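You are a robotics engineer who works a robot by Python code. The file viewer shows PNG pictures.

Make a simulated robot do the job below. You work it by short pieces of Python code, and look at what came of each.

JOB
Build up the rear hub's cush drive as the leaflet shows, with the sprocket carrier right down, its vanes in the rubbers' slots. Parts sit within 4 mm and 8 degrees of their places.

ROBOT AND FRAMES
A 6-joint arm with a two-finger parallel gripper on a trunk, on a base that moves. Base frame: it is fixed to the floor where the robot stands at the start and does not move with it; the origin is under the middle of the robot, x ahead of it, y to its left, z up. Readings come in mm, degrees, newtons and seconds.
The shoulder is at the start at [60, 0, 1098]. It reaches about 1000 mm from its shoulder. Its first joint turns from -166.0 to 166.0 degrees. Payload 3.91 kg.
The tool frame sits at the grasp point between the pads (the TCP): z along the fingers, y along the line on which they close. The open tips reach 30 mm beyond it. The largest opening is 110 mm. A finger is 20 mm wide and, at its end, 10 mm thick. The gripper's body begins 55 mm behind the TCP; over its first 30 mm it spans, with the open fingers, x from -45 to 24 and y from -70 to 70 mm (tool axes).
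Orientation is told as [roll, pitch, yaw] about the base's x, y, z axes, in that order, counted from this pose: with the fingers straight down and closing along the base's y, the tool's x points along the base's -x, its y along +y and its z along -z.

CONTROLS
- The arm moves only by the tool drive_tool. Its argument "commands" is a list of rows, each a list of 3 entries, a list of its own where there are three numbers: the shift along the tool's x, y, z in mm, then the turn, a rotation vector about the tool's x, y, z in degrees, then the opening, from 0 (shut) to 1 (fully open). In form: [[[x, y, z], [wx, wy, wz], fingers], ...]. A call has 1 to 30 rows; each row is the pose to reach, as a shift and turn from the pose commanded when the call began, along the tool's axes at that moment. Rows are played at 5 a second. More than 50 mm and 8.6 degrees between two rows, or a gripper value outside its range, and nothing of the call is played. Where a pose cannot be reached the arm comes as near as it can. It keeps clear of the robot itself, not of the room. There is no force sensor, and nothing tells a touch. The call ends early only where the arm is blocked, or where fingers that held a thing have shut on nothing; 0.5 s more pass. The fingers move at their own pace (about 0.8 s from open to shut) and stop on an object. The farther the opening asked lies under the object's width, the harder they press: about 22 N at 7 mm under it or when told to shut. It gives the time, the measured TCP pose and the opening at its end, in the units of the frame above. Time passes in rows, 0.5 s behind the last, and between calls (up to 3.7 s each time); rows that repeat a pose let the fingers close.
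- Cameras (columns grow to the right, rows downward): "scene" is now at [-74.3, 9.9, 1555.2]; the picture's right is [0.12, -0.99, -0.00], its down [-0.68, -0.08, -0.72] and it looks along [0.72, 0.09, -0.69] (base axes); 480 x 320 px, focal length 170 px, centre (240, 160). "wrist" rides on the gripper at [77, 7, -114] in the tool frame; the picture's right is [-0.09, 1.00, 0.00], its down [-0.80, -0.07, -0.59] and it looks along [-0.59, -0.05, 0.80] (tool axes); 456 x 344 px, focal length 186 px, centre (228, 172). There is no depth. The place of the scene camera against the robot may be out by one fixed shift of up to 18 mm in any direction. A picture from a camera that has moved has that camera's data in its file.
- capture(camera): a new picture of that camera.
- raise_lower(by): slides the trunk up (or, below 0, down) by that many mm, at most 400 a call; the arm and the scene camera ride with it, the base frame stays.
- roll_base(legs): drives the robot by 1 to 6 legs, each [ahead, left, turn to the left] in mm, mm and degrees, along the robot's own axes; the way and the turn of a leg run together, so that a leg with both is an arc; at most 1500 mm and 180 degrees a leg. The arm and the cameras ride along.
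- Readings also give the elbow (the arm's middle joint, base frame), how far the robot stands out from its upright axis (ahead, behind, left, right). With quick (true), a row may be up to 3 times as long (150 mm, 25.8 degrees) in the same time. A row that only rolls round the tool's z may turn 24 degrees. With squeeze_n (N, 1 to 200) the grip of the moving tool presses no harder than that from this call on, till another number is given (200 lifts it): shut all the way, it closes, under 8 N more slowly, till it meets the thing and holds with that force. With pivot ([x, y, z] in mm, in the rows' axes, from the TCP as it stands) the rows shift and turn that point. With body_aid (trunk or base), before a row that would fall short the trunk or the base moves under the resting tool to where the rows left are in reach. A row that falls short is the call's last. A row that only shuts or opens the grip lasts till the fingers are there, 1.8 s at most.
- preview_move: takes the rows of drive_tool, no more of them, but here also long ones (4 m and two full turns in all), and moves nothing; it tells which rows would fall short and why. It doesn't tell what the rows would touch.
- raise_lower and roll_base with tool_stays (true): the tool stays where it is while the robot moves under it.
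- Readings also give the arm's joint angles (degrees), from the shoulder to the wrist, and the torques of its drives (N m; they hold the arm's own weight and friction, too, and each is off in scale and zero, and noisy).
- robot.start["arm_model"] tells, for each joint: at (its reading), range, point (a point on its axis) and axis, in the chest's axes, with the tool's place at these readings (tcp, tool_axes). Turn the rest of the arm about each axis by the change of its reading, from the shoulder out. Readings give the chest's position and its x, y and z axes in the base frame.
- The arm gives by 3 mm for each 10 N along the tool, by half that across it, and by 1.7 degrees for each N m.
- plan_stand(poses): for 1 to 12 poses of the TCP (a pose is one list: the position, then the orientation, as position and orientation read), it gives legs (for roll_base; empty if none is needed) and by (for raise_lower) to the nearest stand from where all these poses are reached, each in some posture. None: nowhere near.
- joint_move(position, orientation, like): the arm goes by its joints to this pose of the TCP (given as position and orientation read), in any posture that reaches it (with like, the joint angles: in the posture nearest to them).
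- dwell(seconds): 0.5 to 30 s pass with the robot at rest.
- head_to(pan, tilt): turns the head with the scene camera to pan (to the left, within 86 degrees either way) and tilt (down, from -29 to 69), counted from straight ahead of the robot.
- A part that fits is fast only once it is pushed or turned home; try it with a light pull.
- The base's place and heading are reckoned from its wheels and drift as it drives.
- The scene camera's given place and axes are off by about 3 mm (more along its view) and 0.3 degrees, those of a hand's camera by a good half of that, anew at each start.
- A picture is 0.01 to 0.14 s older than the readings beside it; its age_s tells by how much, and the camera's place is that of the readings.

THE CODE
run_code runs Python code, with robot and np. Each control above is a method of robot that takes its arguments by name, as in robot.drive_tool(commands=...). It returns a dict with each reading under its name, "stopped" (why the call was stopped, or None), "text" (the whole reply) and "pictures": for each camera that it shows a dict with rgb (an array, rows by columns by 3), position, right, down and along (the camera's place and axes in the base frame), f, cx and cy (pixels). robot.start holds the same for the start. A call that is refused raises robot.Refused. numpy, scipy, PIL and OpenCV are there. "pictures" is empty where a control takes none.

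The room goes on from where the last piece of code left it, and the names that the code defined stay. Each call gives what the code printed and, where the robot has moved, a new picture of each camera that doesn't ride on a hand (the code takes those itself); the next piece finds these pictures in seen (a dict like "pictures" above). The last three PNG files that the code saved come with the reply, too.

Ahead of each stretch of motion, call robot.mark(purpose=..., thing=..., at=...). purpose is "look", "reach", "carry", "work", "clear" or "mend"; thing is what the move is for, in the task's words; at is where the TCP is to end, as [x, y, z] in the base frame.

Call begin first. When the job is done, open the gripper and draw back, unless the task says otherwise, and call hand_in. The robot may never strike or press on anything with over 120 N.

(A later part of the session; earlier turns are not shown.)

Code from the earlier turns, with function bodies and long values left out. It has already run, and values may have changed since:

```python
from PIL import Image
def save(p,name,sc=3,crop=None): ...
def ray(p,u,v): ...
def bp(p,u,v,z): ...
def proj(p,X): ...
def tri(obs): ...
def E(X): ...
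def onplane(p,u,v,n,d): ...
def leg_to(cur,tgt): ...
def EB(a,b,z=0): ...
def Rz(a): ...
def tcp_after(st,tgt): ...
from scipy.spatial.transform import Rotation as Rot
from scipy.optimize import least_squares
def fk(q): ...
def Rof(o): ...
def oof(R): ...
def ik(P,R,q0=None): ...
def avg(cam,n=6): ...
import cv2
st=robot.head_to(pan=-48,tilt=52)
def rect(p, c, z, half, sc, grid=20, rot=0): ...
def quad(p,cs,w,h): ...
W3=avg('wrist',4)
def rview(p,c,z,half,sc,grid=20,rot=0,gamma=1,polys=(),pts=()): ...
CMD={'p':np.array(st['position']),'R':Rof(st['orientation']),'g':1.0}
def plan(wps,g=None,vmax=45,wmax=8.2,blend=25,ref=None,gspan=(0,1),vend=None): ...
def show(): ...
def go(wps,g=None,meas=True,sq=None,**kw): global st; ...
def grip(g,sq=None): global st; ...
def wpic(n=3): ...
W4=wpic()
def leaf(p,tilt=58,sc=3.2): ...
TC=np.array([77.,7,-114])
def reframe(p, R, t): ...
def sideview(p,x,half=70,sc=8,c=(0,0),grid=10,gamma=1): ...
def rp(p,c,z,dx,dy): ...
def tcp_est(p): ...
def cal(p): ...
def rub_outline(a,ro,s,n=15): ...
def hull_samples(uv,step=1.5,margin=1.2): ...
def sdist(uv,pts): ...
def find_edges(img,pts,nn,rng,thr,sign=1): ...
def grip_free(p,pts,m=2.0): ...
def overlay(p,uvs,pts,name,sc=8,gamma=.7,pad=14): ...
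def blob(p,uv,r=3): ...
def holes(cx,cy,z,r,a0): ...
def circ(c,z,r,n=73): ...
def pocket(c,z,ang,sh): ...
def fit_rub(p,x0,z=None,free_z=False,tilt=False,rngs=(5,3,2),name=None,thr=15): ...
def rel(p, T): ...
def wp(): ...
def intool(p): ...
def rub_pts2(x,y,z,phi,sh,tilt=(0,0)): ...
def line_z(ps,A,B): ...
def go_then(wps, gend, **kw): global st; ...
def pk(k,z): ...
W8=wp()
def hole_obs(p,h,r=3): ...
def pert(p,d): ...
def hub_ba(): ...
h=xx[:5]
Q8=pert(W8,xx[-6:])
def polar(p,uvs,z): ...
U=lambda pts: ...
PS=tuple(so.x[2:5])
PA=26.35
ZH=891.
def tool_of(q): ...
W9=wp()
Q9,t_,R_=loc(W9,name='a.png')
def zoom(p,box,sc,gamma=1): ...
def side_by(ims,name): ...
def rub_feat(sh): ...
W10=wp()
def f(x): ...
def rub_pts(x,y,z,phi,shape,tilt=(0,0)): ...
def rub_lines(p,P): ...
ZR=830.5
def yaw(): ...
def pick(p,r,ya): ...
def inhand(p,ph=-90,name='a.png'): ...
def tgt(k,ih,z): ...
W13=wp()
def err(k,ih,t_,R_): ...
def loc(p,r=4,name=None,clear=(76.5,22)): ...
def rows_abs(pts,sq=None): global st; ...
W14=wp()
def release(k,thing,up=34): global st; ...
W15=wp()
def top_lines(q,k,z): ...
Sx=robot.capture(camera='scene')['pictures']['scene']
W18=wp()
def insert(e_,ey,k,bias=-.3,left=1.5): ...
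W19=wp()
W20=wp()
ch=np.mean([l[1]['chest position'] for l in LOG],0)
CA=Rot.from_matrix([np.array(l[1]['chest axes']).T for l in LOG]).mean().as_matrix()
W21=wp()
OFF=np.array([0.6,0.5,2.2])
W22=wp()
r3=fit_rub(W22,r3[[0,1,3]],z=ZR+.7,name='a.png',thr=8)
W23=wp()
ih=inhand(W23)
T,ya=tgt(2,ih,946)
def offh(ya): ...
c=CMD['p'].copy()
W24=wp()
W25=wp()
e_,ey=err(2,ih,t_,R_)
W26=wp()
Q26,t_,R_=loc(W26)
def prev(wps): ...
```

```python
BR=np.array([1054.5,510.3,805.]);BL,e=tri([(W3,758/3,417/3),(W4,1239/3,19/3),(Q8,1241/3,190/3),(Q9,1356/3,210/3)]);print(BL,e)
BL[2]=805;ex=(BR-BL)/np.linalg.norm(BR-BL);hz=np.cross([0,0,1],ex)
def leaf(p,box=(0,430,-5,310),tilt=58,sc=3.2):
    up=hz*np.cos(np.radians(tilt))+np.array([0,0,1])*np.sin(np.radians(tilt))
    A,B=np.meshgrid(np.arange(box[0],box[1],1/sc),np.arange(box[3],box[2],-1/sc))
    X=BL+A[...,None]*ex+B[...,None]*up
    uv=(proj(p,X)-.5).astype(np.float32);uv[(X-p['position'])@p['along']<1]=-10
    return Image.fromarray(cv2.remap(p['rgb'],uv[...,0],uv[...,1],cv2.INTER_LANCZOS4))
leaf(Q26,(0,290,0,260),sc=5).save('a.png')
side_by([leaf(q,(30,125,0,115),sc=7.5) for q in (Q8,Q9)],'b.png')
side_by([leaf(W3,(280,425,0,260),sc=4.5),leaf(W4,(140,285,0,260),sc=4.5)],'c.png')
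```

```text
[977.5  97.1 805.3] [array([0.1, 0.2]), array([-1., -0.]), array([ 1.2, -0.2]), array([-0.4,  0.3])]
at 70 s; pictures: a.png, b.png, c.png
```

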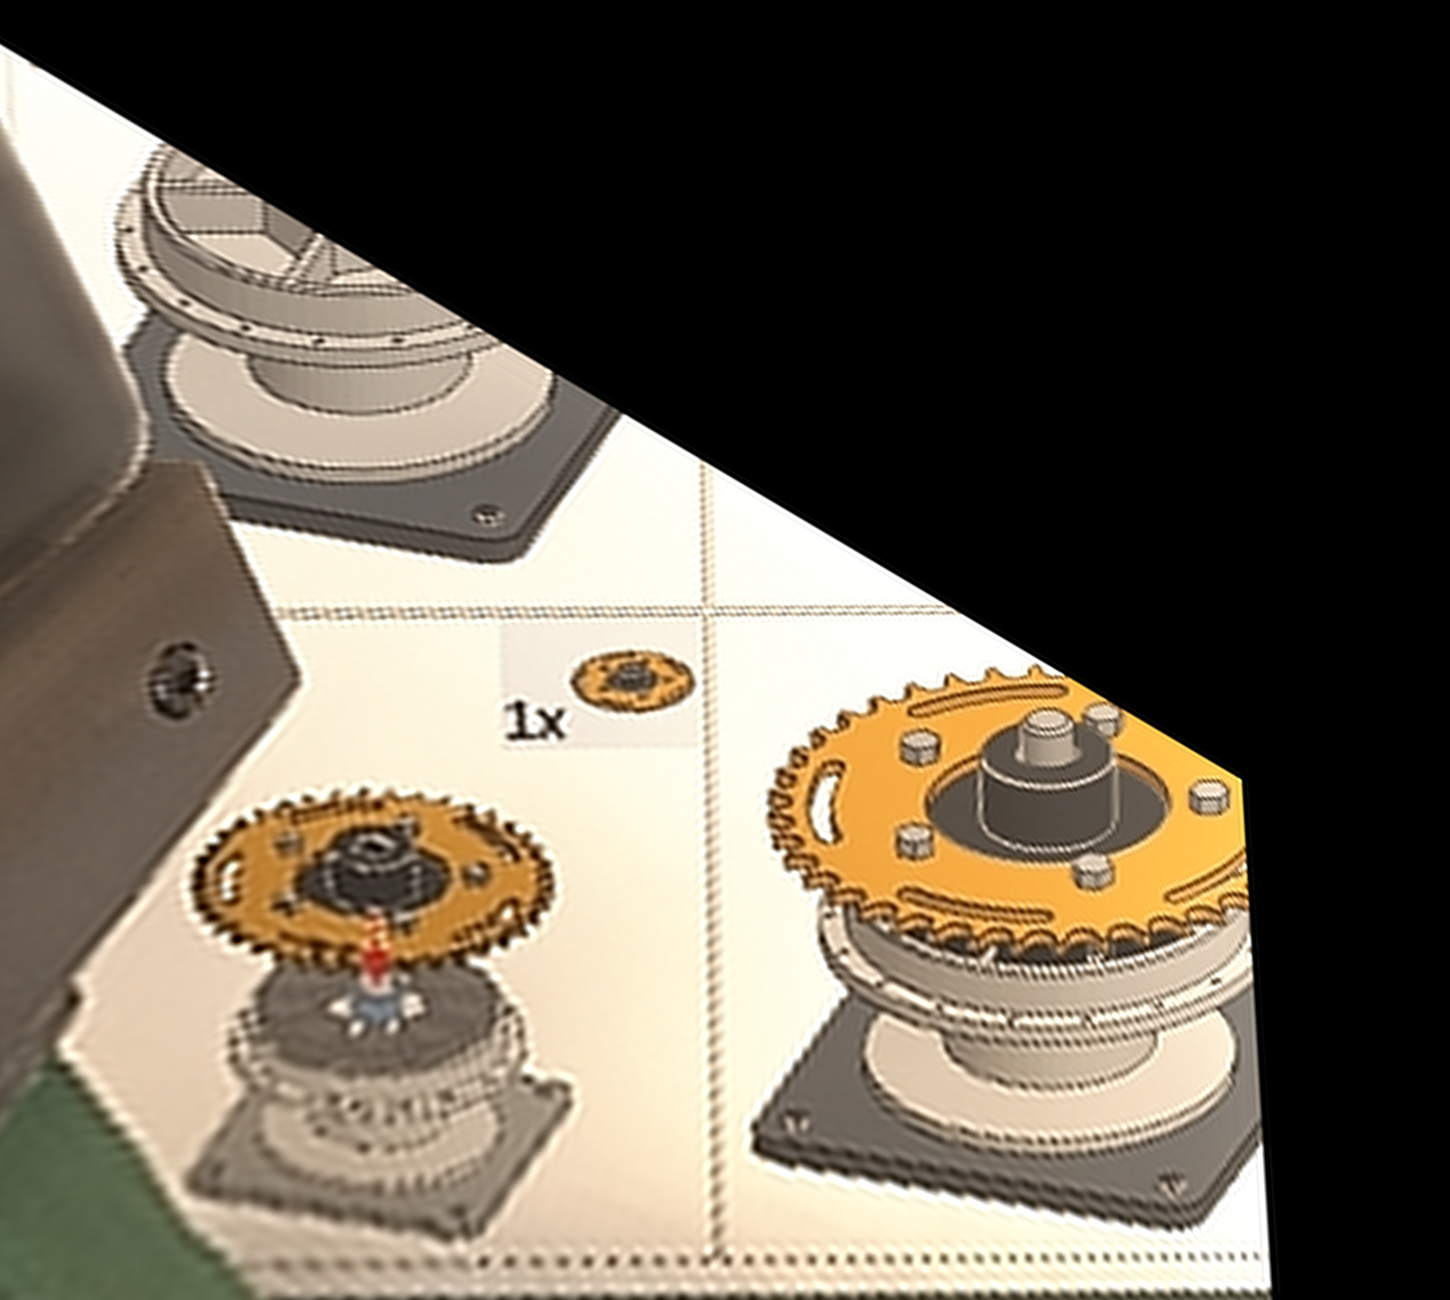

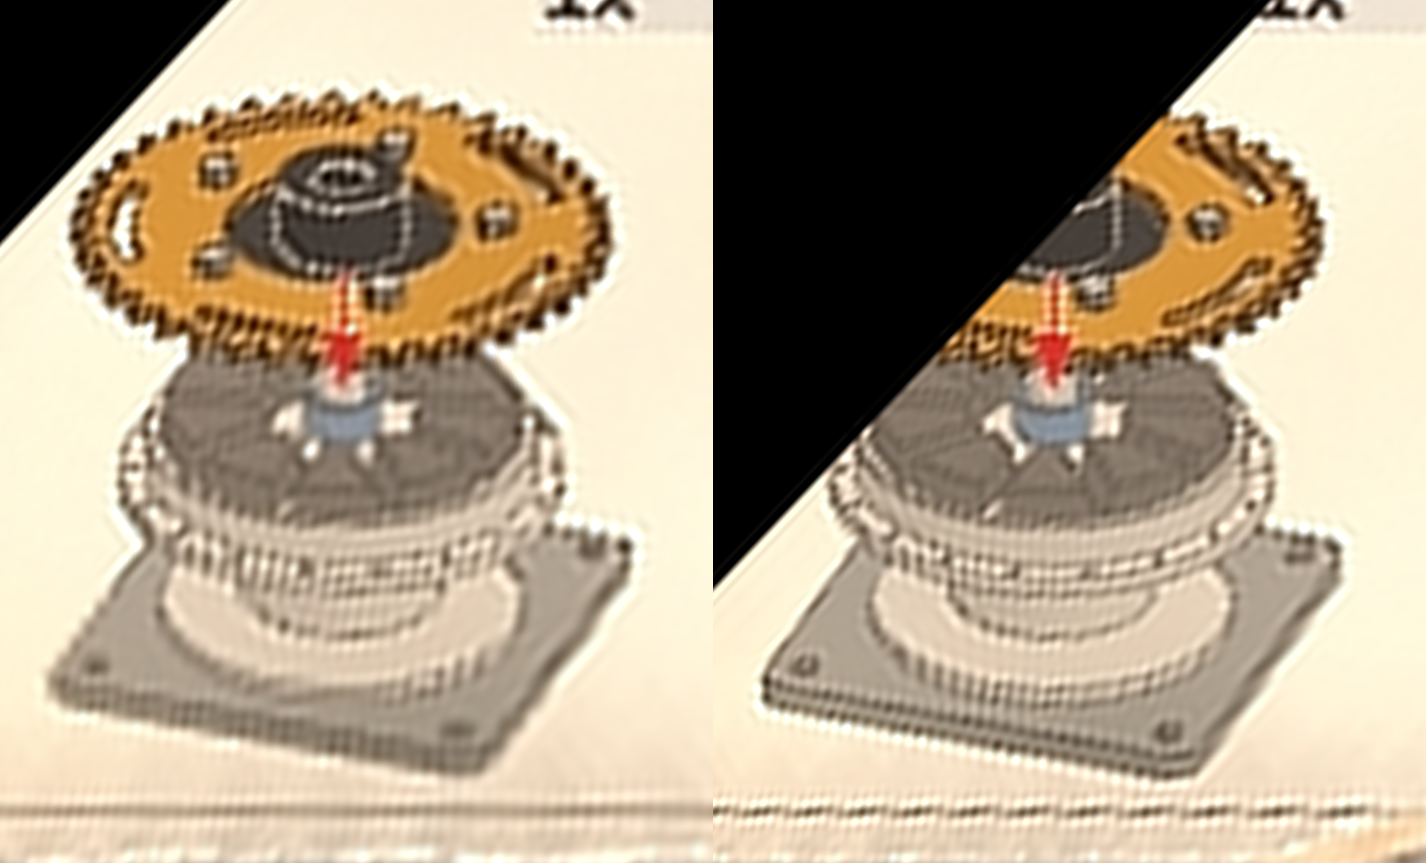

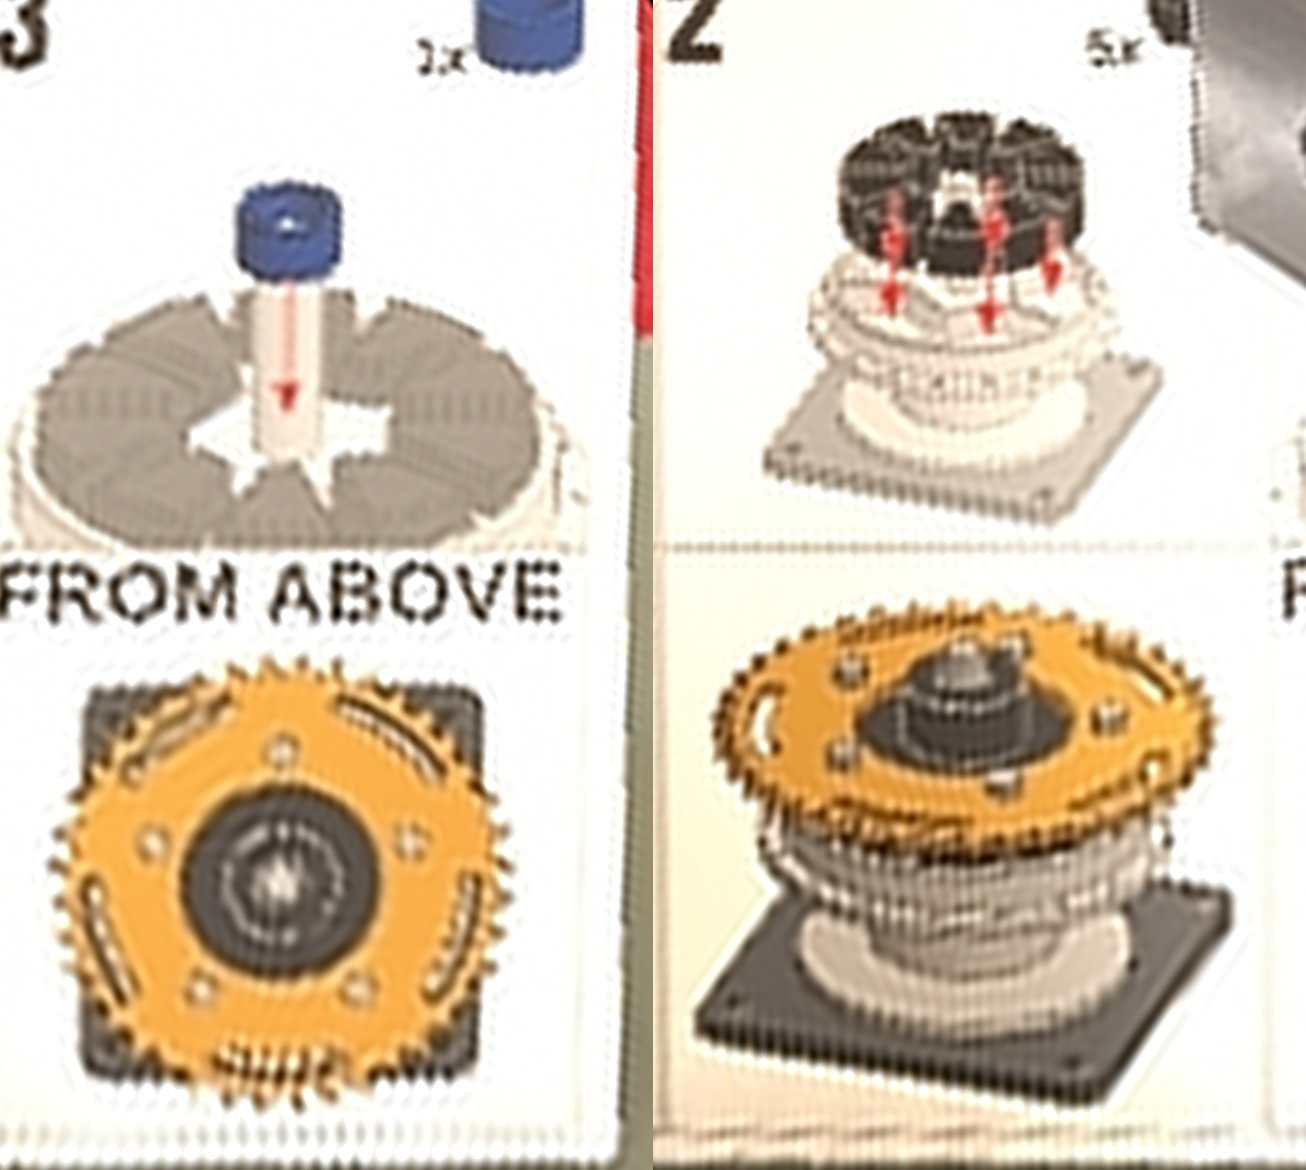

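```python
r1=np.array([804.,-103,ZR,150])
robot.mark(purpose='reach',thing='fifth rubber',at=[r1[0],r1[1],849])
go([([1072,85,965],256),(np.array([r1[0]+35,r1[1]+15,925])-OFF,r1[3]+92),(np.array([r1[0],r1[1],890])-OFF,r1[3]+90)],g=.55,gspan=(.3,1),meas=False)
W27=wp();r1=fit_rub(W27,r1[[0,1,3]],z=ZR+.7,rngs=(8,5,3,2),name='a.png',thr=8);fit_rub(W27,r1[[0,1,3]],z=ZR,free_z=True,thr=8);save(W27,'w.png',3)
```

```text
13 rows t 72.6 p [801.0, -102.1, 888.3] o [0.0, 0.4, -119.9] w 59.9 q [5.0, 78.5, 0.0, 25.8, -0.3, 75.9, -41.8] tq [-0.08, -22.51, -0.43, -6.73, -1.08, -0.21, -0.2] stop None
['head pan, tilt: [-48.0, 52.0]']
est-cmd [-2.5  1.4  0.8] [0.  0.4 0.1]
rub [806.1 -98.3 831.2 150.7   0.    0. ] 114 0.37
rub [806.1 -98.2 831.4 150.7   0.    0. ] 114 0.38
at 73 s; pictures: scene, a.png, w.png
```

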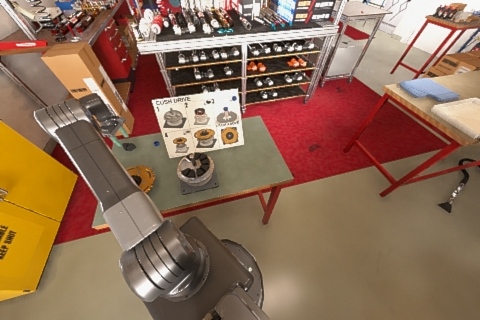

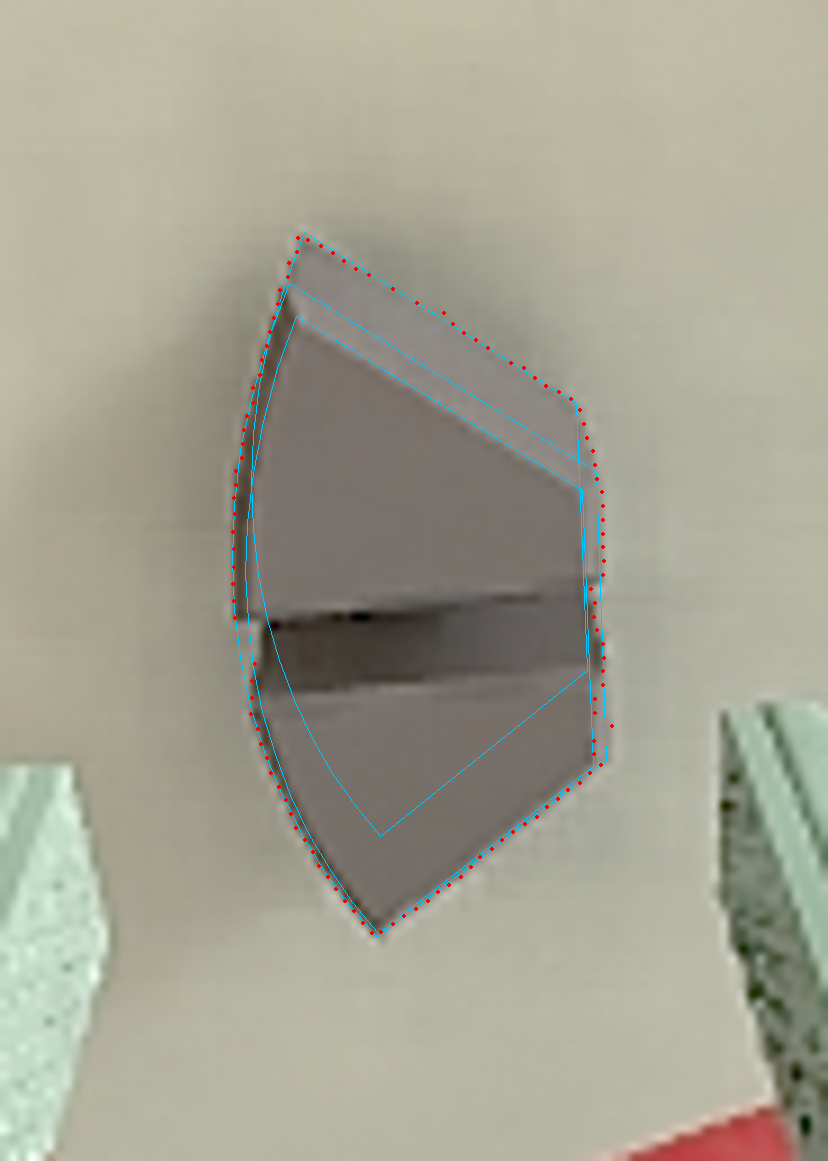

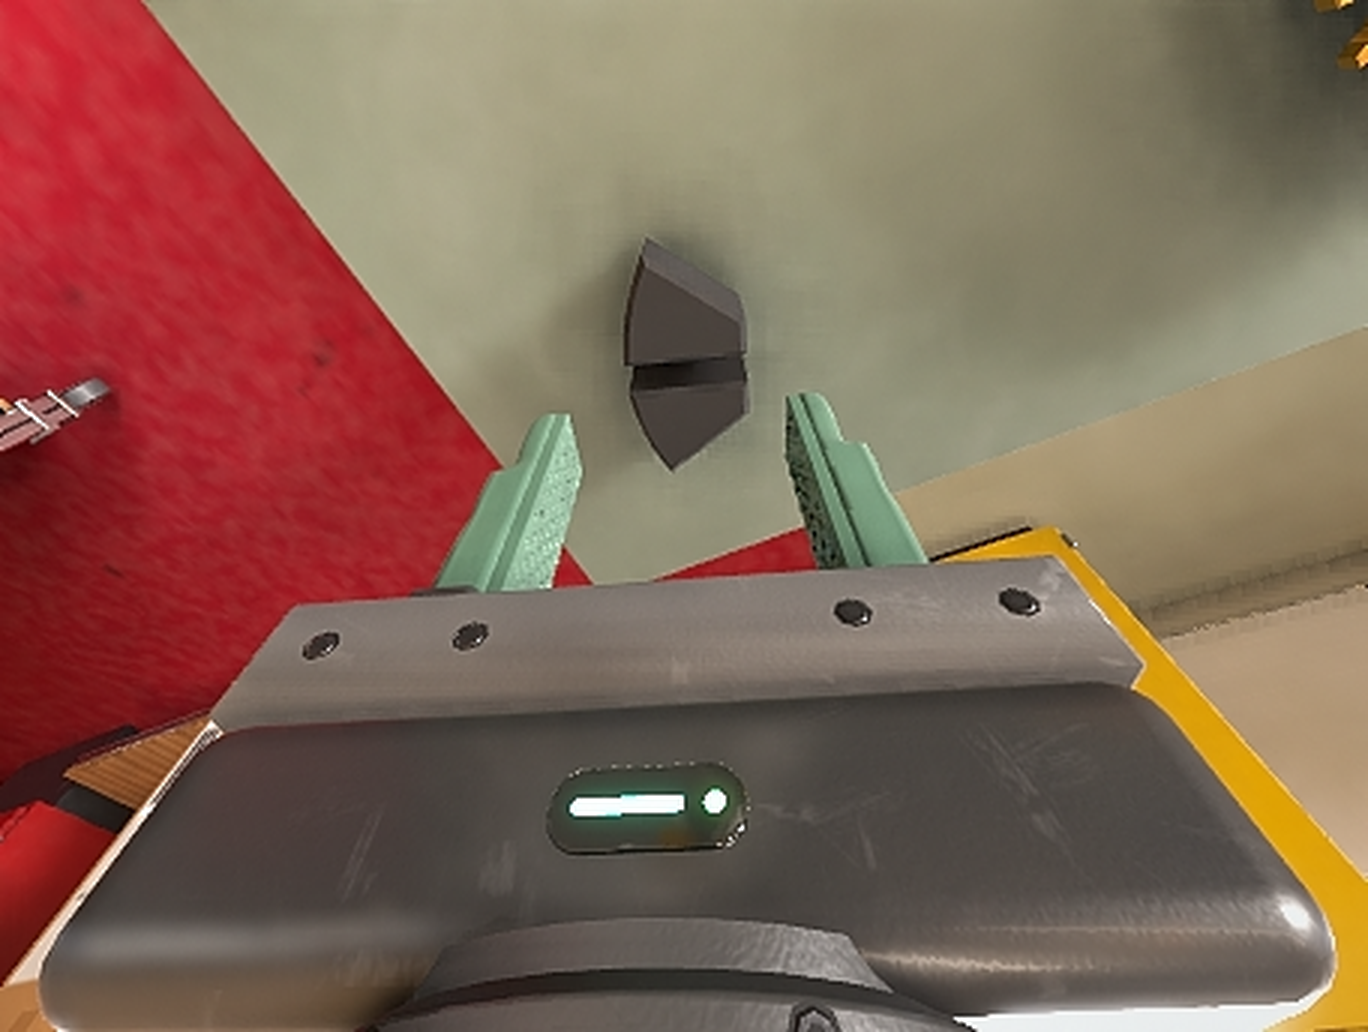

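```python
def pick(p,r,ya,z=849.3,gend=0):
    o=0.4*(tcp_est(p)-p['cmd'])+0.6*np.array([0.3,1.5,2.7])
    go_then([(np.array([r[0],r[1],z])-o,ya)],gend,vmax=25)
pick(W27,r1,r1[3]+90)
W28=wp();ih=inhand(W28);save(W28,'w.png',2.5)
assert 38<st['width']<40.5 and abs(ih[0])<4
T,ya=tgt(3,ih,948)
robot.mark(purpose='carry',thing='fifth rubber into its hub pocket',at=[T[0],T[1],924])
c=CMD['p'].copy()
go([(c+[0,0,40],yaw()),(c+[85,55,115],262),([1085,130,990],326),(T+[0,0,42]-offh(ya),ya),(T-offh(ya),ya)],meas=False,blend=16)
W29=wp();Q29,t_,R_=loc(W29,name='a.png');e_,ey=err(3,ih,t_,R_)
side_by([zoom(W28,(195,85,260,195),11,.55),zoom(W29,(195,85,260,195),11,.55)],'b.png')
```

```text
5 rows t 74.8 p [806.5, -98.7, 847.9] o [-0.2, 0.0, -119.4] w 38.9 q [5.2, 80.4, 0.0, 28.4, -0.2, 70.9, -42.4] tq [-0.43, -22.25, -0.38, -6.81, -1.07, -0.18, -0.18] stop None
est-cmd [-1.   1.   1.2] [-0.2  0.  -0.1]
rub [  0.8  -0.3 -18.4 -89.9  -0.    0. ] 96 0.19
rub [  1.2  -0.4 -19.2 -89.9   0.   -0. ] 96 0.18
16 rows t 78.4 p [1129.6, 165.5, 946.3] o [0.1, -0.1, -28.1] w 38.9 q [27.4, 38.3, 0.0, 103.7, -0.1, 38.0, -156.1] tq [0.54, -11.7, -0.43, -3.98, -0.88, -0.26, -0.18] stop None
['head pan, tilt: [-48.0, 52.0]']
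est-cmd [ 1.9 -0.4  1.2] [ 0.1 -0.1 -0.3]
loc 3 holes [-2.4, 1.51, 1.53, 0.02, 0.03, -0.02] res 1.0 tcp [1127.   166.4  947.6] [  0.1   0.  -28. ] off [-0.7  1.2  2.6]
bottom err radial,tang,z [-0.   1.1 24.7] yaw -0.24
at 78 s; pictures: scene, w.png, a.png, b.png
```

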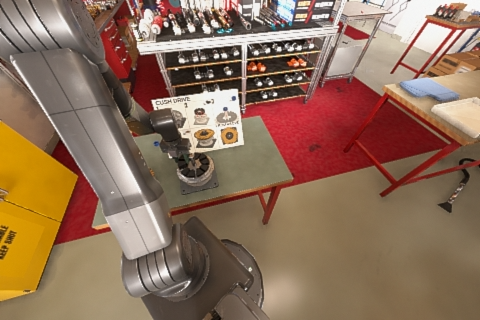

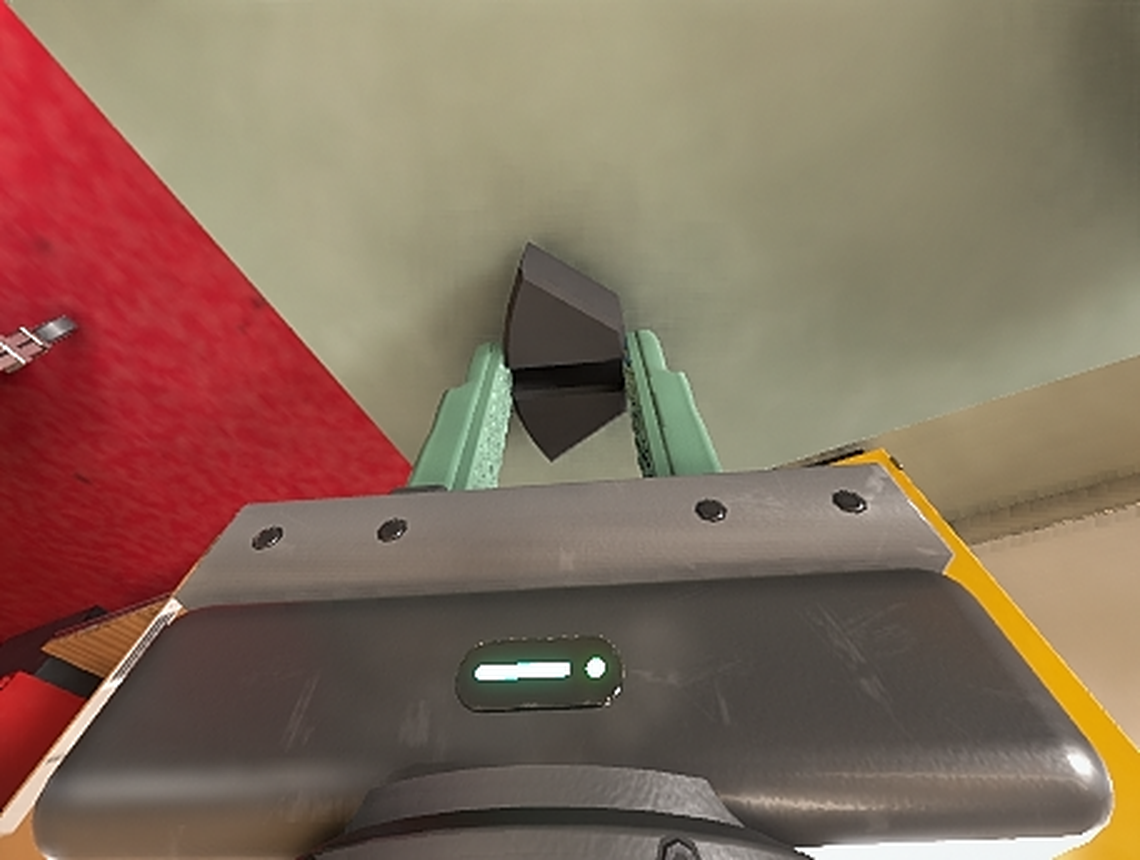

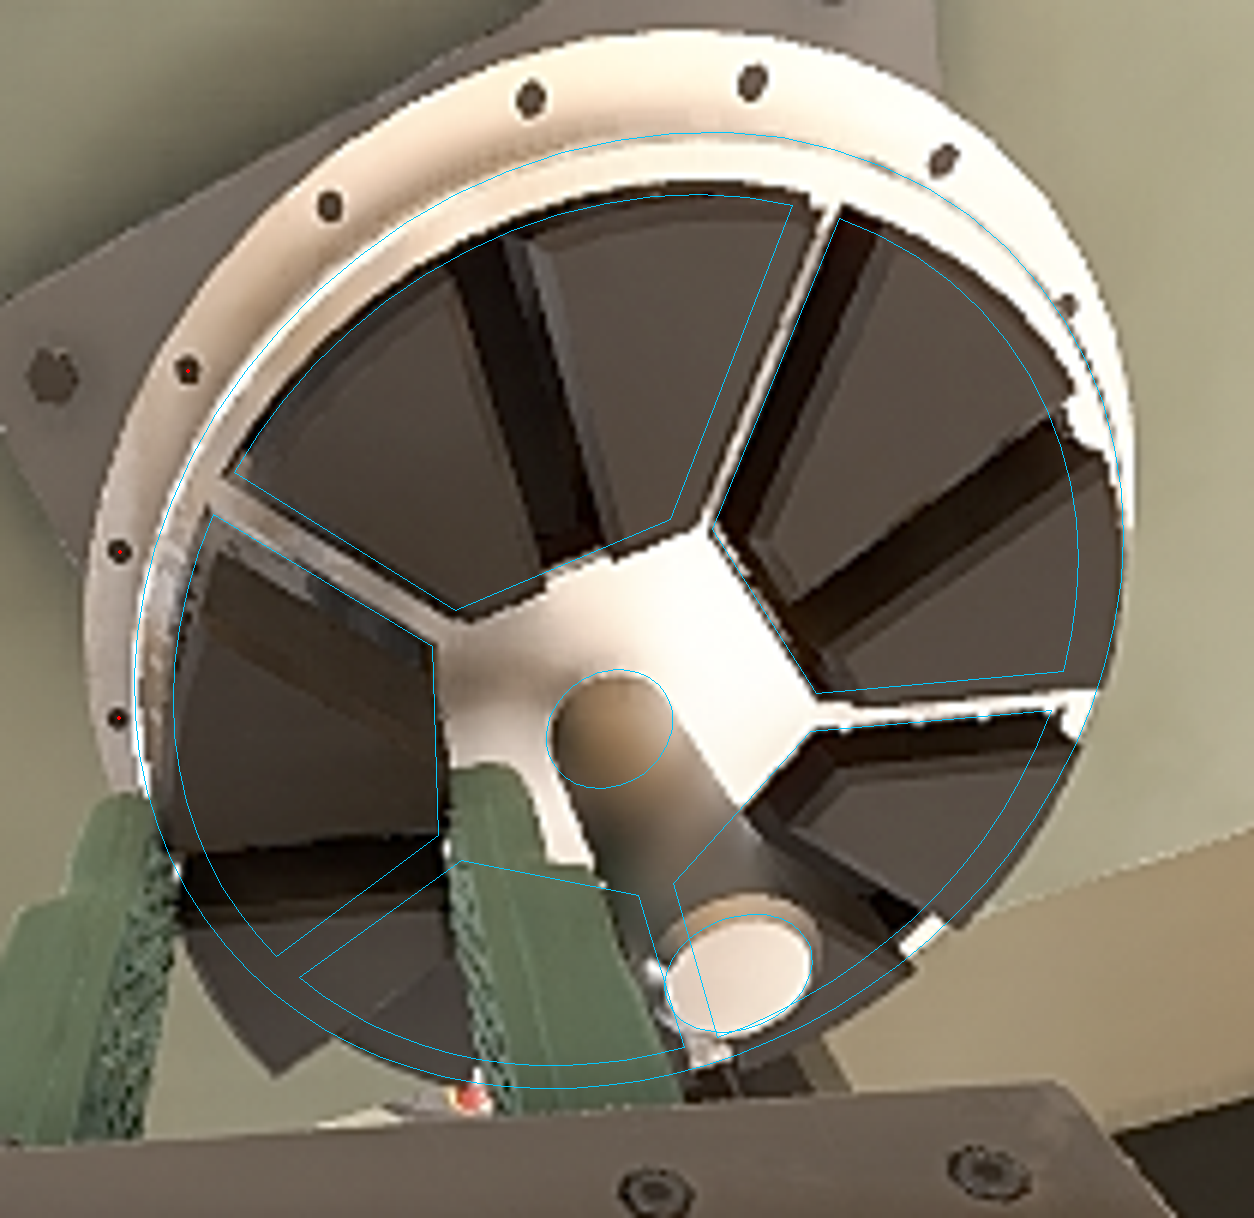

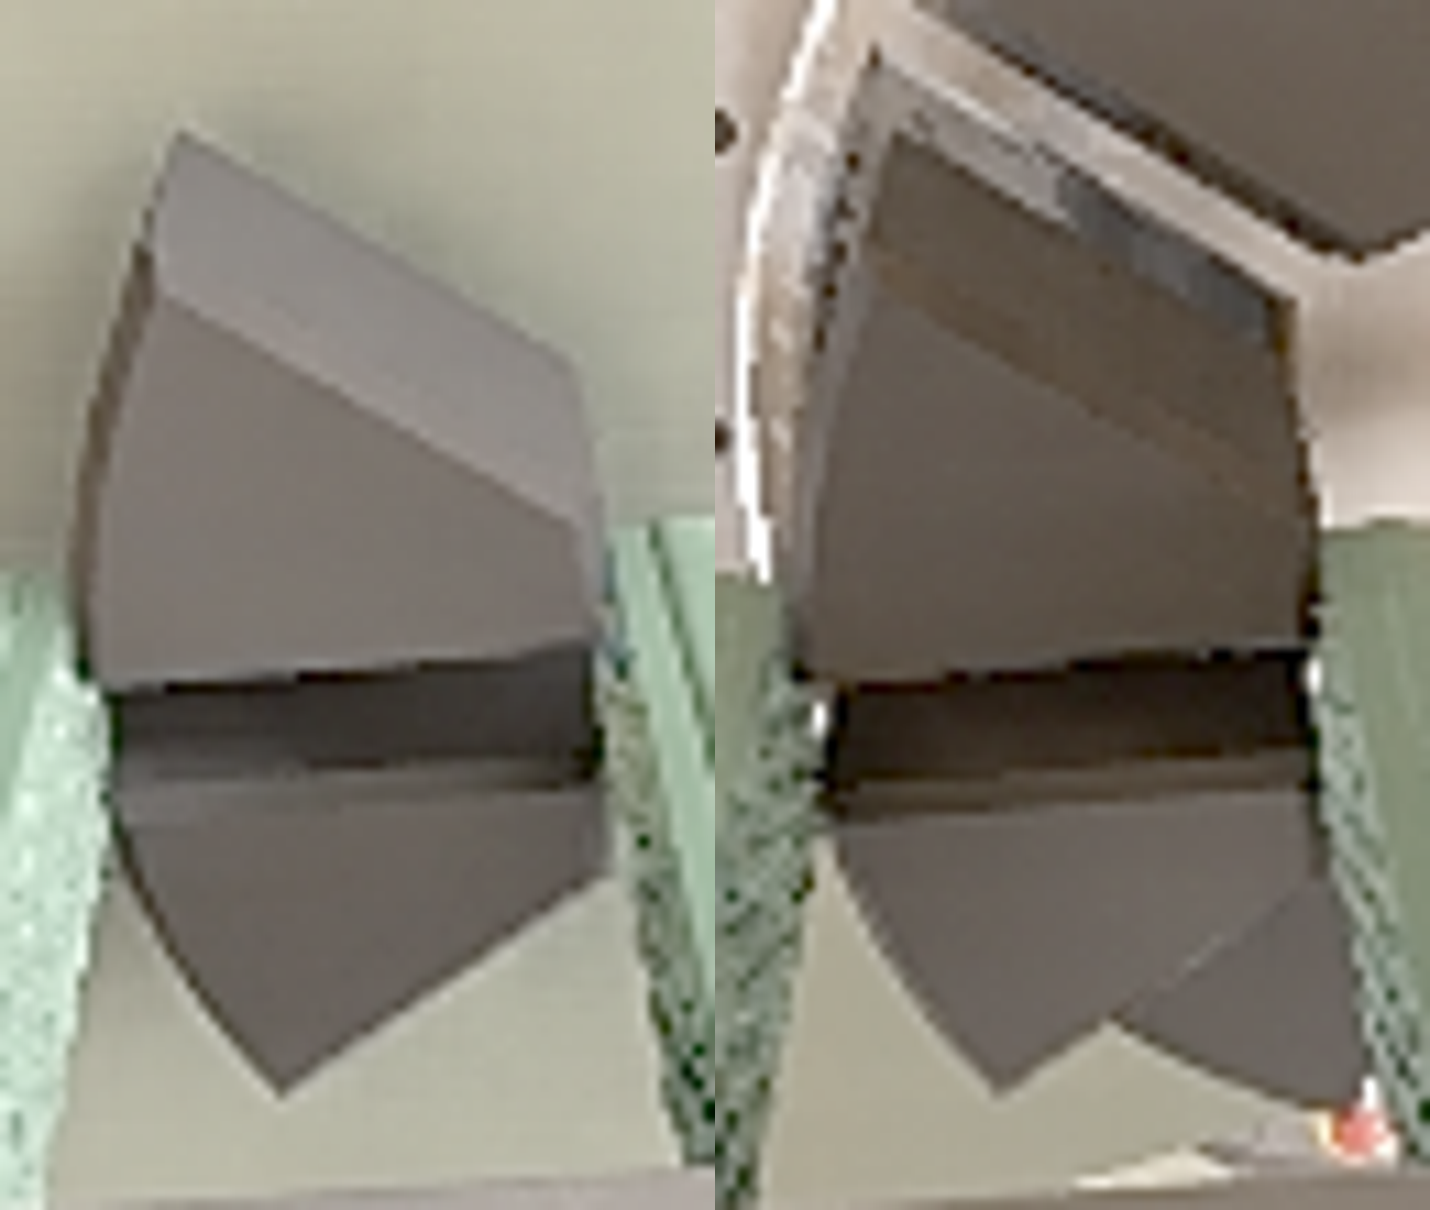

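```python
def blob(p,uv,r=3):
    g=p['rgb'].astype(float).mean(2);u,v=uv
    for it in range(4):
        i0,j0=int(v),int(u)
        if i0-r<0 or j0-r<0 or i0+r+1>g.shape[0] or j0+r+1>g.shape[1]: return None
        w_=g[i0-r:i0+r+1,j0-r:j0+r+1];bg=np.percentile(w_,65)
        if w_.min()>0.55*bg: return None
        m=np.clip(0.72*bg-w_,0,.3*bg);J,I=np.meshgrid(np.arange(j0-r,j0+r+1)+.5,np.arange(i0-r,i0+r+1)+.5)
        m*=np.hypot(J-u,I-v)<r+.5
        if m.sum()==0: return None
        u,v=(m*J).sum()/m.sum(),(m*I).sum()/m.sum()
    return np.array([u,v])
def loc(p,r=4,name=None,clear=(76.5,22),verbose=True):
    q=p
    for it,tol in enumerate((7,5,3,1.2)):
        o=[]
        for k,X in enumerate(holes(*h)):
            uv=proj(q,X);d=q['position']-X;Y=X+d*(clear[1]/d[2])
            if np.hypot(Y[0]-h[0],Y[1]-h[1])<clear[0] or not grip_free(p,uv[None],4)[0]: continue
            b=blob(p,uv,r+1 if it==0 else r)
            if b is not None and np.linalg.norm(b-uv)<tol: o.append((k,b))
        def f(d):
            q=pert(p,d);return np.concatenate([(proj(q,holes(*h)[k])-uv)/.2 for k,uv in o]+[d[:3]/1.5,d[3:]/.15])
        so=least_squares(f,np.zeros(6),loss='linear' if it<3 else 'soft_l1',f_scale=2);q=pert(p,so.x)
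    t_,R_=tool_of(q)
    if verbose: print('loc',len(o),'holes',np.round(so.x,2).tolist(),'res',np.abs(so.fun[:-6]).max().round(1),'tcp',t_,oof(R_),'off',t_-p['cmd'])
    p['holes']=o
    if name: overlay(q,[proj(q,pocket(h,ZH,PA+72*k,PS)) for k in range(5)]+[proj(q,circ(h,ZH,75.7)),proj(q,circ(h,ZH,10)),proj(q,circ(h,959,8))],[b for k,b in o],name,6,gamma=.8,pad=22)
    return q,t_,R_
HP=[W8,W9,W10,W13,W14,W15,W18,W19,W20,W21,W24,W25,W26,W29]
D=[]
for p in HP:
    q,t_,R_=loc(p);D.append((t_,R_,p))
e_,ey=err(3,ih,t_,R_)
# visual tcp - reading = world shift + R * tool shift
for nm,g_ in (('tcp',lambda p:p['tcp']),('cam',lambda p:p['position0']-p['R']@TC),('cmd',lambda p:p['cmd'])):
    A=np.vstack([np.c_[np.eye(2),R_[:2,:2]] for t,R_,p in D]);b=np.concatenate([(t-g_(p))[:2] for t,R_,p in D])
    s_=np.linalg.lstsq(A,b,rcond=None)[0];print(nm,np.round(s_,2).tolist(),np.std(A@s_-b),'z',np.mean([(t-g_(p))[2] for t,R_,p in D]))
```

```text
loc 2 holes [0.19, -0.6, -0.17, -0.02, -0.01, -0.01] res 0.3 tcp [1192.   228.4  974.6] [  0.1  -0.2 116.4] off [-0.4 -0.8  2.4]
loc 5 holes [0.25, -0.03, -0.2, 0.01, -0.02, -0.08] res 0.8 tcp [1194.7  228.8  927.3] [ -0.2   0.4 116.3] off [ 1.4 -2.6  8.1]
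loc 6 holes [0.08, -0.82, 0.99, 0.02, -0.0, -0.11] res 6.3 tcp [1193.9  230.7  924.4] [ -0.1   0.2 116.2] off [ 0.6 -0.6  3.2]
loc 6 holes [-1.91, -1.14, -0.04, -0.04, 0.03, -0.05] res 0.6 tcp [1182.4  175.8  943.1] [ 0.  -0.1 44.4] off [-1.8 -0.5  1.6]
loc 6 holes [-1.05, -0.07, 0.15, -0.0, 0.02, 0.05] res 0.8 tcp [1185.1  174.8  925.3] [-0.3  0.5 44.5] off [-1.1 -1.2  4.7]
loc 5 holes [-0.49, -0.34, 0.37, -0.0, 0.02, 0.09] res 0.5 tcp [1185.8  176.5  955.9] [ 0.2  0.1 44.5] off [-0.4  0.4  1.3]
loc 6 holes [-0.39, 0.61, 0.41, -0.0, 0.01, -0.0] res 1.0 tcp [1141.1  259.2  948.4] [  -0.2    0.2 -172.1] off [0.9 1.9 3.9]
loc 6 holes [0.84, 0.7, 2.26, 0.03, -0.01, -0.04] res 0.6 tcp [1140.   257.9  925.5] [  -0.1    0.1 -172.1] off [0.4 2.8 5.6]
loc 6 holes [1.06, 0.99, 1.42, 0.02, -0.02, 0.02] res 0.5 tcp [1139.4  259.3  924. ] [   0.1    0.1 -172. ] off [-0.2  4.2  4.1]
loc 7 holes [1.29, 0.47, 0.5, -0.01, -0.07, 0.05] res 1.5 tcp [1138.6  256.6  954.4] [  -0.1    0.2 -172. ] off [-1.   1.5  0.5]
loc 6 holes [-0.97, 1.48, 1.01, 0.03, 0.03, -0.1] res 0.4 tcp [1102.7  216.6  943.1] [ -0.1   0.  -99.9] off [0.4 1.2 0.1]
loc 6 holes [0.42, 2.38, 1.52, 0.05, 0.03, -0.06] res 0.7 tcp [1101.5  219.9  927.3] [  0.   -0.1 -99.4] off [-0.3  3.6  2.7]
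loc 7 holes [-0.49, 1.69, 0.61, 0.04, -0.05, 0.09] res 2.5 tcp [1102.4  217.8  961.4] [  0.    0.1 -99.3] off [0.5 2.1 2.8]
Traceback (most recent call last):
  File "code49", line 34, in <module>
    q,t_,R_=loc(p);D.append((t_,R_,p))
            ~~~^^^
  File "code49", line 27, in loc
    if verbose: print('loc',len(o),'holes',np.round(so.x,2).tolist(),'res',np.abs(so.fun[:-6]).max().round(1),'tcp',t_,oof(R_),'off',t_-p['cmd'])
                                                                           ~~~~~~~~~~~~~~~~~~~~~~~^^
ValueError: zero-size array to reduction operation maximum which has no identity
at 78 s; pictures: none, as the robot has not moved
```

```python
from scipy import ndimage as ndi
def dark_blobs(p):
    g=p['rgb'].astype(np.float32).mean(2);cl=cv2.morphologyEx(g,cv2.MORPH_CLOSE,cv2.getStructuringElement(cv2.MORPH_ELLIPSE,(11,11)))
    m=1-g/np.maximum(cl,1);lab,n=ndi.label((m>.42)&(cl>90));out=[]
    for i,s in enumerate(ndi.find_objects(lab)):
        hh,ww=s[0].stop-s[0].start,s[1].stop-s[1].start;a=(lab[s]==i+1).sum()
        if a<3 or max(hh,ww)>10 or max(hh,ww)>2.1*min(hh,ww) or a<.5*hh*ww: continue
        M=ndi.binary_dilation(lab==i+1,np.ones((3,3)));w_=np.clip(m-.2,0,.45)*M;v,u=ndi.center_of_mass(w_);out.append([u+.5,v+.5])
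    return np.array(out)
def loc(p,name=None,clear=(76.5,22),verbose=True):
    q=p;B=dark_blobs(p)
    for it,tol in enumerate((8,3,1.0)):
        o=[]
        for k,X in enumerate(holes(*h)):
            uv=proj(q,X);d=q['position']-X;Y=X+d*(clear[1]/d[2])
            if np.hypot(Y[0]-h[0],Y[1]-h[1])<clear[0] or not grip_free(p,uv[None],4)[0]: continue
            dd=np.linalg.norm(B-uv,axis=1)
            if dd.min()<tol: o.append((k,B[dd.argmin()]))
        def f(d):
            q=pert(p,d);return np.concatenate([(proj(q,holes(*h)[k])-uv)/.15 for k,uv in o]+[d[:3]/1.5,d[3:]/.15])
        so=least_squares(f,np.zeros(6),loss='soft_l1',f_scale=3);q=pert(p,so.x)
    t_,R_=tool_of(q)
    if verbose: print('loc',len(o),'holes',np.round(so.x,2).tolist(),'res',np.abs(so.fun).max().round(1),'tcp',t_,oof(R_),'off',t_-p['cmd'])
    p['holes']=o
    if name: overlay(q,[proj(q,pocket(h,ZH,PA+72*k,PS)) for k in range(5)]+[proj(q,circ(h,ZH,75.7)),proj(q,circ(h,ZH,10)),proj(q,circ(h,959,8))],[b for k,b in o],name,6,gamma=.8,pad=22)
    return q,t_,R_
D=[]
for p in HP:
    q,t_,R_=loc(p);D.append((t_,R_,p))
Q29=q;e_,ey=err(3,ih,t_,R_)
for nm,g_ in (('tcp',lambda p:p['tcp']),('cam',lambda p:p['position0']-p['R']@TC),('cmd',lambda p:p['cmd'])):
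    A=np.vstack([np.c_[np.eye(2),R_[:2,:2]] for t,R_,p in D]);b=np.concatenate([(t-g_(p))[:2] for t,R_,p in D])
    s_=np.linalg.lstsq(A,b,rcond=None)[0];print(nm,np.round(s_,2).tolist(),np.std(A@s_-b),'z',np.mean([(t-g_(p))[2] for t,R_,p in D]))
```

```text
loc 7 holes [0.36, -0.51, 0.34, -0.03, 0.02, 0.01] res 0.9 tcp [1192.1  228.4  975.1] [  0.1  -0.2 116.4] off [-0.3 -0.7  2.9]
loc 7 holes [0.15, -0.24, 0.12, 0.09, -0.07, -0.07] res 1.1 tcp [1194.7  228.7  927.7] [ -0.3   0.3 116.3] off [ 1.4 -2.6  8.5]
loc 6 holes [0.07, -0.66, 0.75, -0.03, 0.02, -0.04] res 0.5 tcp [1193.8  230.8  924.1] [ -0.    0.2 116.3] off [ 0.5 -0.6  2.9]
loc 6 holes [-1.93, -1.2, 0.01, -0.03, 0.03, -0.07] res 1.3 tcp [1182.4  175.7  943.2] [ 0.  -0.1 44.4] off [-1.8 -0.6  1.7]
loc 6 holes [-1.11, -0.1, 0.24, 0.01, 0.0, 0.04] res 1.1 tcp [1185.1  174.8  925.5] [-0.3  0.5 44.5] off [-1.1 -1.3  4.8]
loc 7 holes [-0.54, -0.54, 1.05, 0.01, -0.0, -0.06] res 2.3 tcp [1185.9  176.2  956.7] [ 0.1  0.1 44.3] off [-0.3  0.1  2. ]
loc 7 holes [-0.3, 0.5, 0.49, 0.03, 0.05, 0.02] res 0.8 tcp [1141.1  259.1  948.5] [  -0.2    0.1 -172.1] off [0.9 1.8 4. ]
loc 6 holes [0.85, 0.62, 2.3, 0.06, 0.01, -0.05] res 1.5 tcp [1140.   257.9  925.5] [  -0.2    0.1 -172.1] off [0.3 2.8 5.6]
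loc 6 holes [1.08, 0.95, 1.36, 0.02, -0.01, 0.02] res 0.9 tcp [1139.4  259.3  923.9] [   0.1    0.  -172. ] off [-0.2  4.2  4.1]
loc 7 holes [1.43, 0.41, 0.66, 0.02, -0.04, 0.01] res 1.0 tcp [1138.7  256.6  954.6] [  -0.1    0.2 -172. ] off [-0.9  1.5  0.7]
loc 6 holes [-0.91, 1.48, 1.0, 0.03, 0.05, -0.1] res 1.0 tcp [1102.7  216.6  943.1] [ -0.1   0.  -99.9] off [0.5 1.2 0.1]
loc 6 holes [0.52, 2.4, 1.63, 0.05, 0.07, -0.08] res 1.6 tcp [1101.5  219.9  927.4] [  0.   -0.1 -99.4] off [-0.3  3.6  2.9]
loc 7 holes [-0.22, 1.58, 0.24, 0.06, 0.02, 0.02] res 1.1 tcp [1102.4  217.8  961. ] [ -0.    0.1 -99.3] off [0.5 2.  2.4]
loc 7 holes [-2.3, 1.57, 1.18, -0.03, 0.06, 0.01] res 1.5 tcp [1127.   166.4  947.3] [ -0.   0. -28.] off [-0.6  1.2  2.3]
bottom err radial,tang,z [ 0.   1.2 24.4] yaw -0.22
tcp [-0.87, 0.3, 1.55, -0.2] 0.4723429037017406 z 1.0508038206804795
cam [-0.04, 0.69, 1.38, 0.17] 0.6627475043314494 z 0.36207833217602164
cmd [-0.41, 0.9, 1.36, -0.46] 1.055246196584429 z 3.197499193198642
at 78 s; pictures: none, as the robot has not moved
```

```python
insert(e_*[.8,.8,1]+[0,.9,0],ey*.6,3,bias=-.2,left=1.)
W30=wp();Q30,t_,R_=loc(W30);e_,ey=err(3,ih,t_,R_)
side_by([zoom(W29,(195,85,260,195),11,.55),zoom(W30,(195,85,260,195),11,.55)],'b.png')
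```

```text
t 80.0 p [1126.3, 165.6, 923.0] o [0.1, -0.1, -28.1] w 38.9 q [27.4, 41.3, 0.0, 103.8, -0.1, 34.9, -156.1] tq [-0.48, -12.34, -0.76, -3.29, -0.73, -0.27, -0.12] stop None
est-cmd [-0.1  0.7  2.3] [ 0.1 -0.1 -0.5]
loc 6 holes [-1.68, 0.93, 1.13, 0.01, 0.04, -0.04] res 1.1 tcp [1125.   166.6  925. ] [  0.1  -0.1 -28. ] off [-1.7  1.8  3.4]
bottom err radial,tang,z [ 0.6 -0.7  2.1] yaw -0.21
at 80 s; pictures: scene, b.png
```

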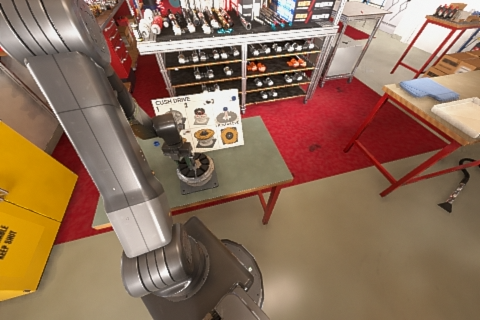

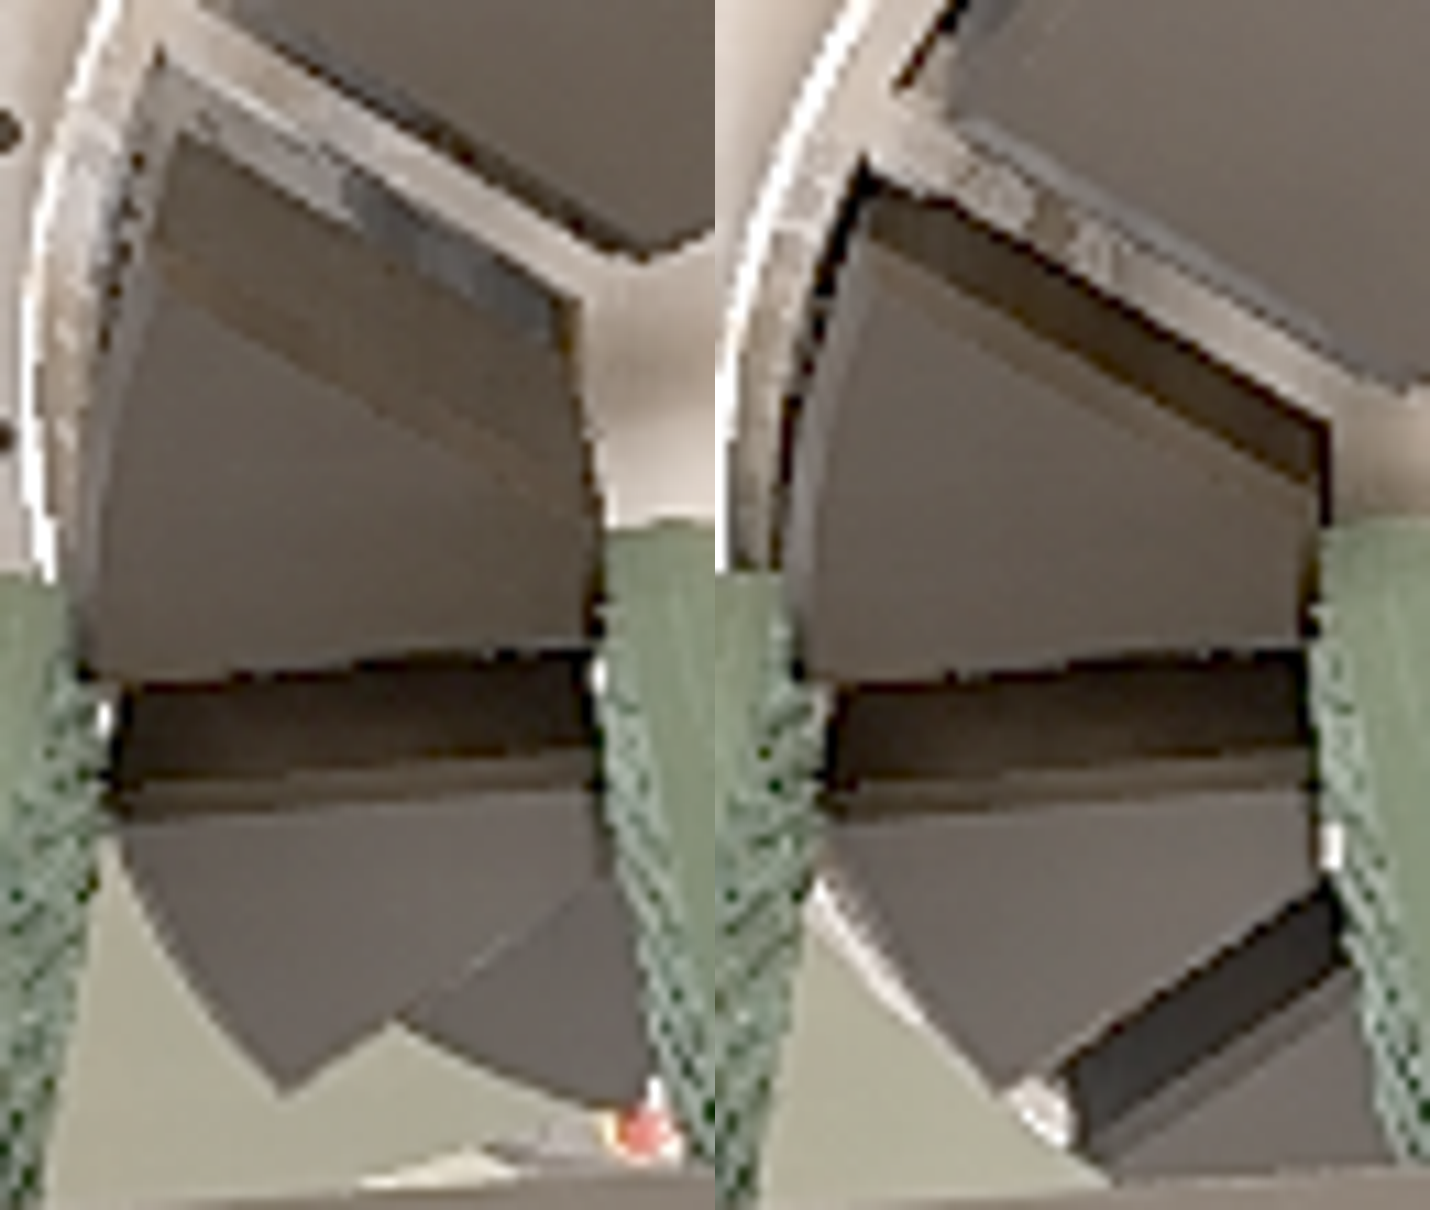

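```python
release(3,'fifth rubber',40)
W31=wp();Q31,t_,R_=loc(W31)
lo,sc=overlay(Q31,sum([top_lines(Q31,k,904.3) for k in range(5)],[]),[],'a.png',8,gamma=.55,pad=12)
rview(W3,[840,50],818,50,8,grid=10).save('b.png')
print(bp(W3,752/3,537/3,818),bp(Sx,156.5,143.3,812),bp(Sx,128.5,146,820))
save(W31,'w.png',2.5)
```

```text
t 81.8 p [1127.7, 165.2, 964.6] o [0.1, 0.0, -27.7] w 45.8 q [27.3, 35.9, 0.0, 103.4, -0.2, 40.6, -156.2] tq [0.14, -11.15, -0.74, -4.7, -0.81, -0.19, -0.21] stop None
est-cmd [1.5 0.6 3.3] [ 0.1  0.  -0.1]
loc 7 holes [-1.09, 0.59, 0.78, -0.1, 0.04, -0.08] res 1.1 tcp [1126.7  165.8  965.5] [  0.    0.1 -27.8] off [0.  1.  3.9]
[850.9  52.6 818. ] [834.1  43.3 812. ] [ 798.1 -103.3  820. ]
at 82 s; pictures: scene, a.png, b.png, w.png
```

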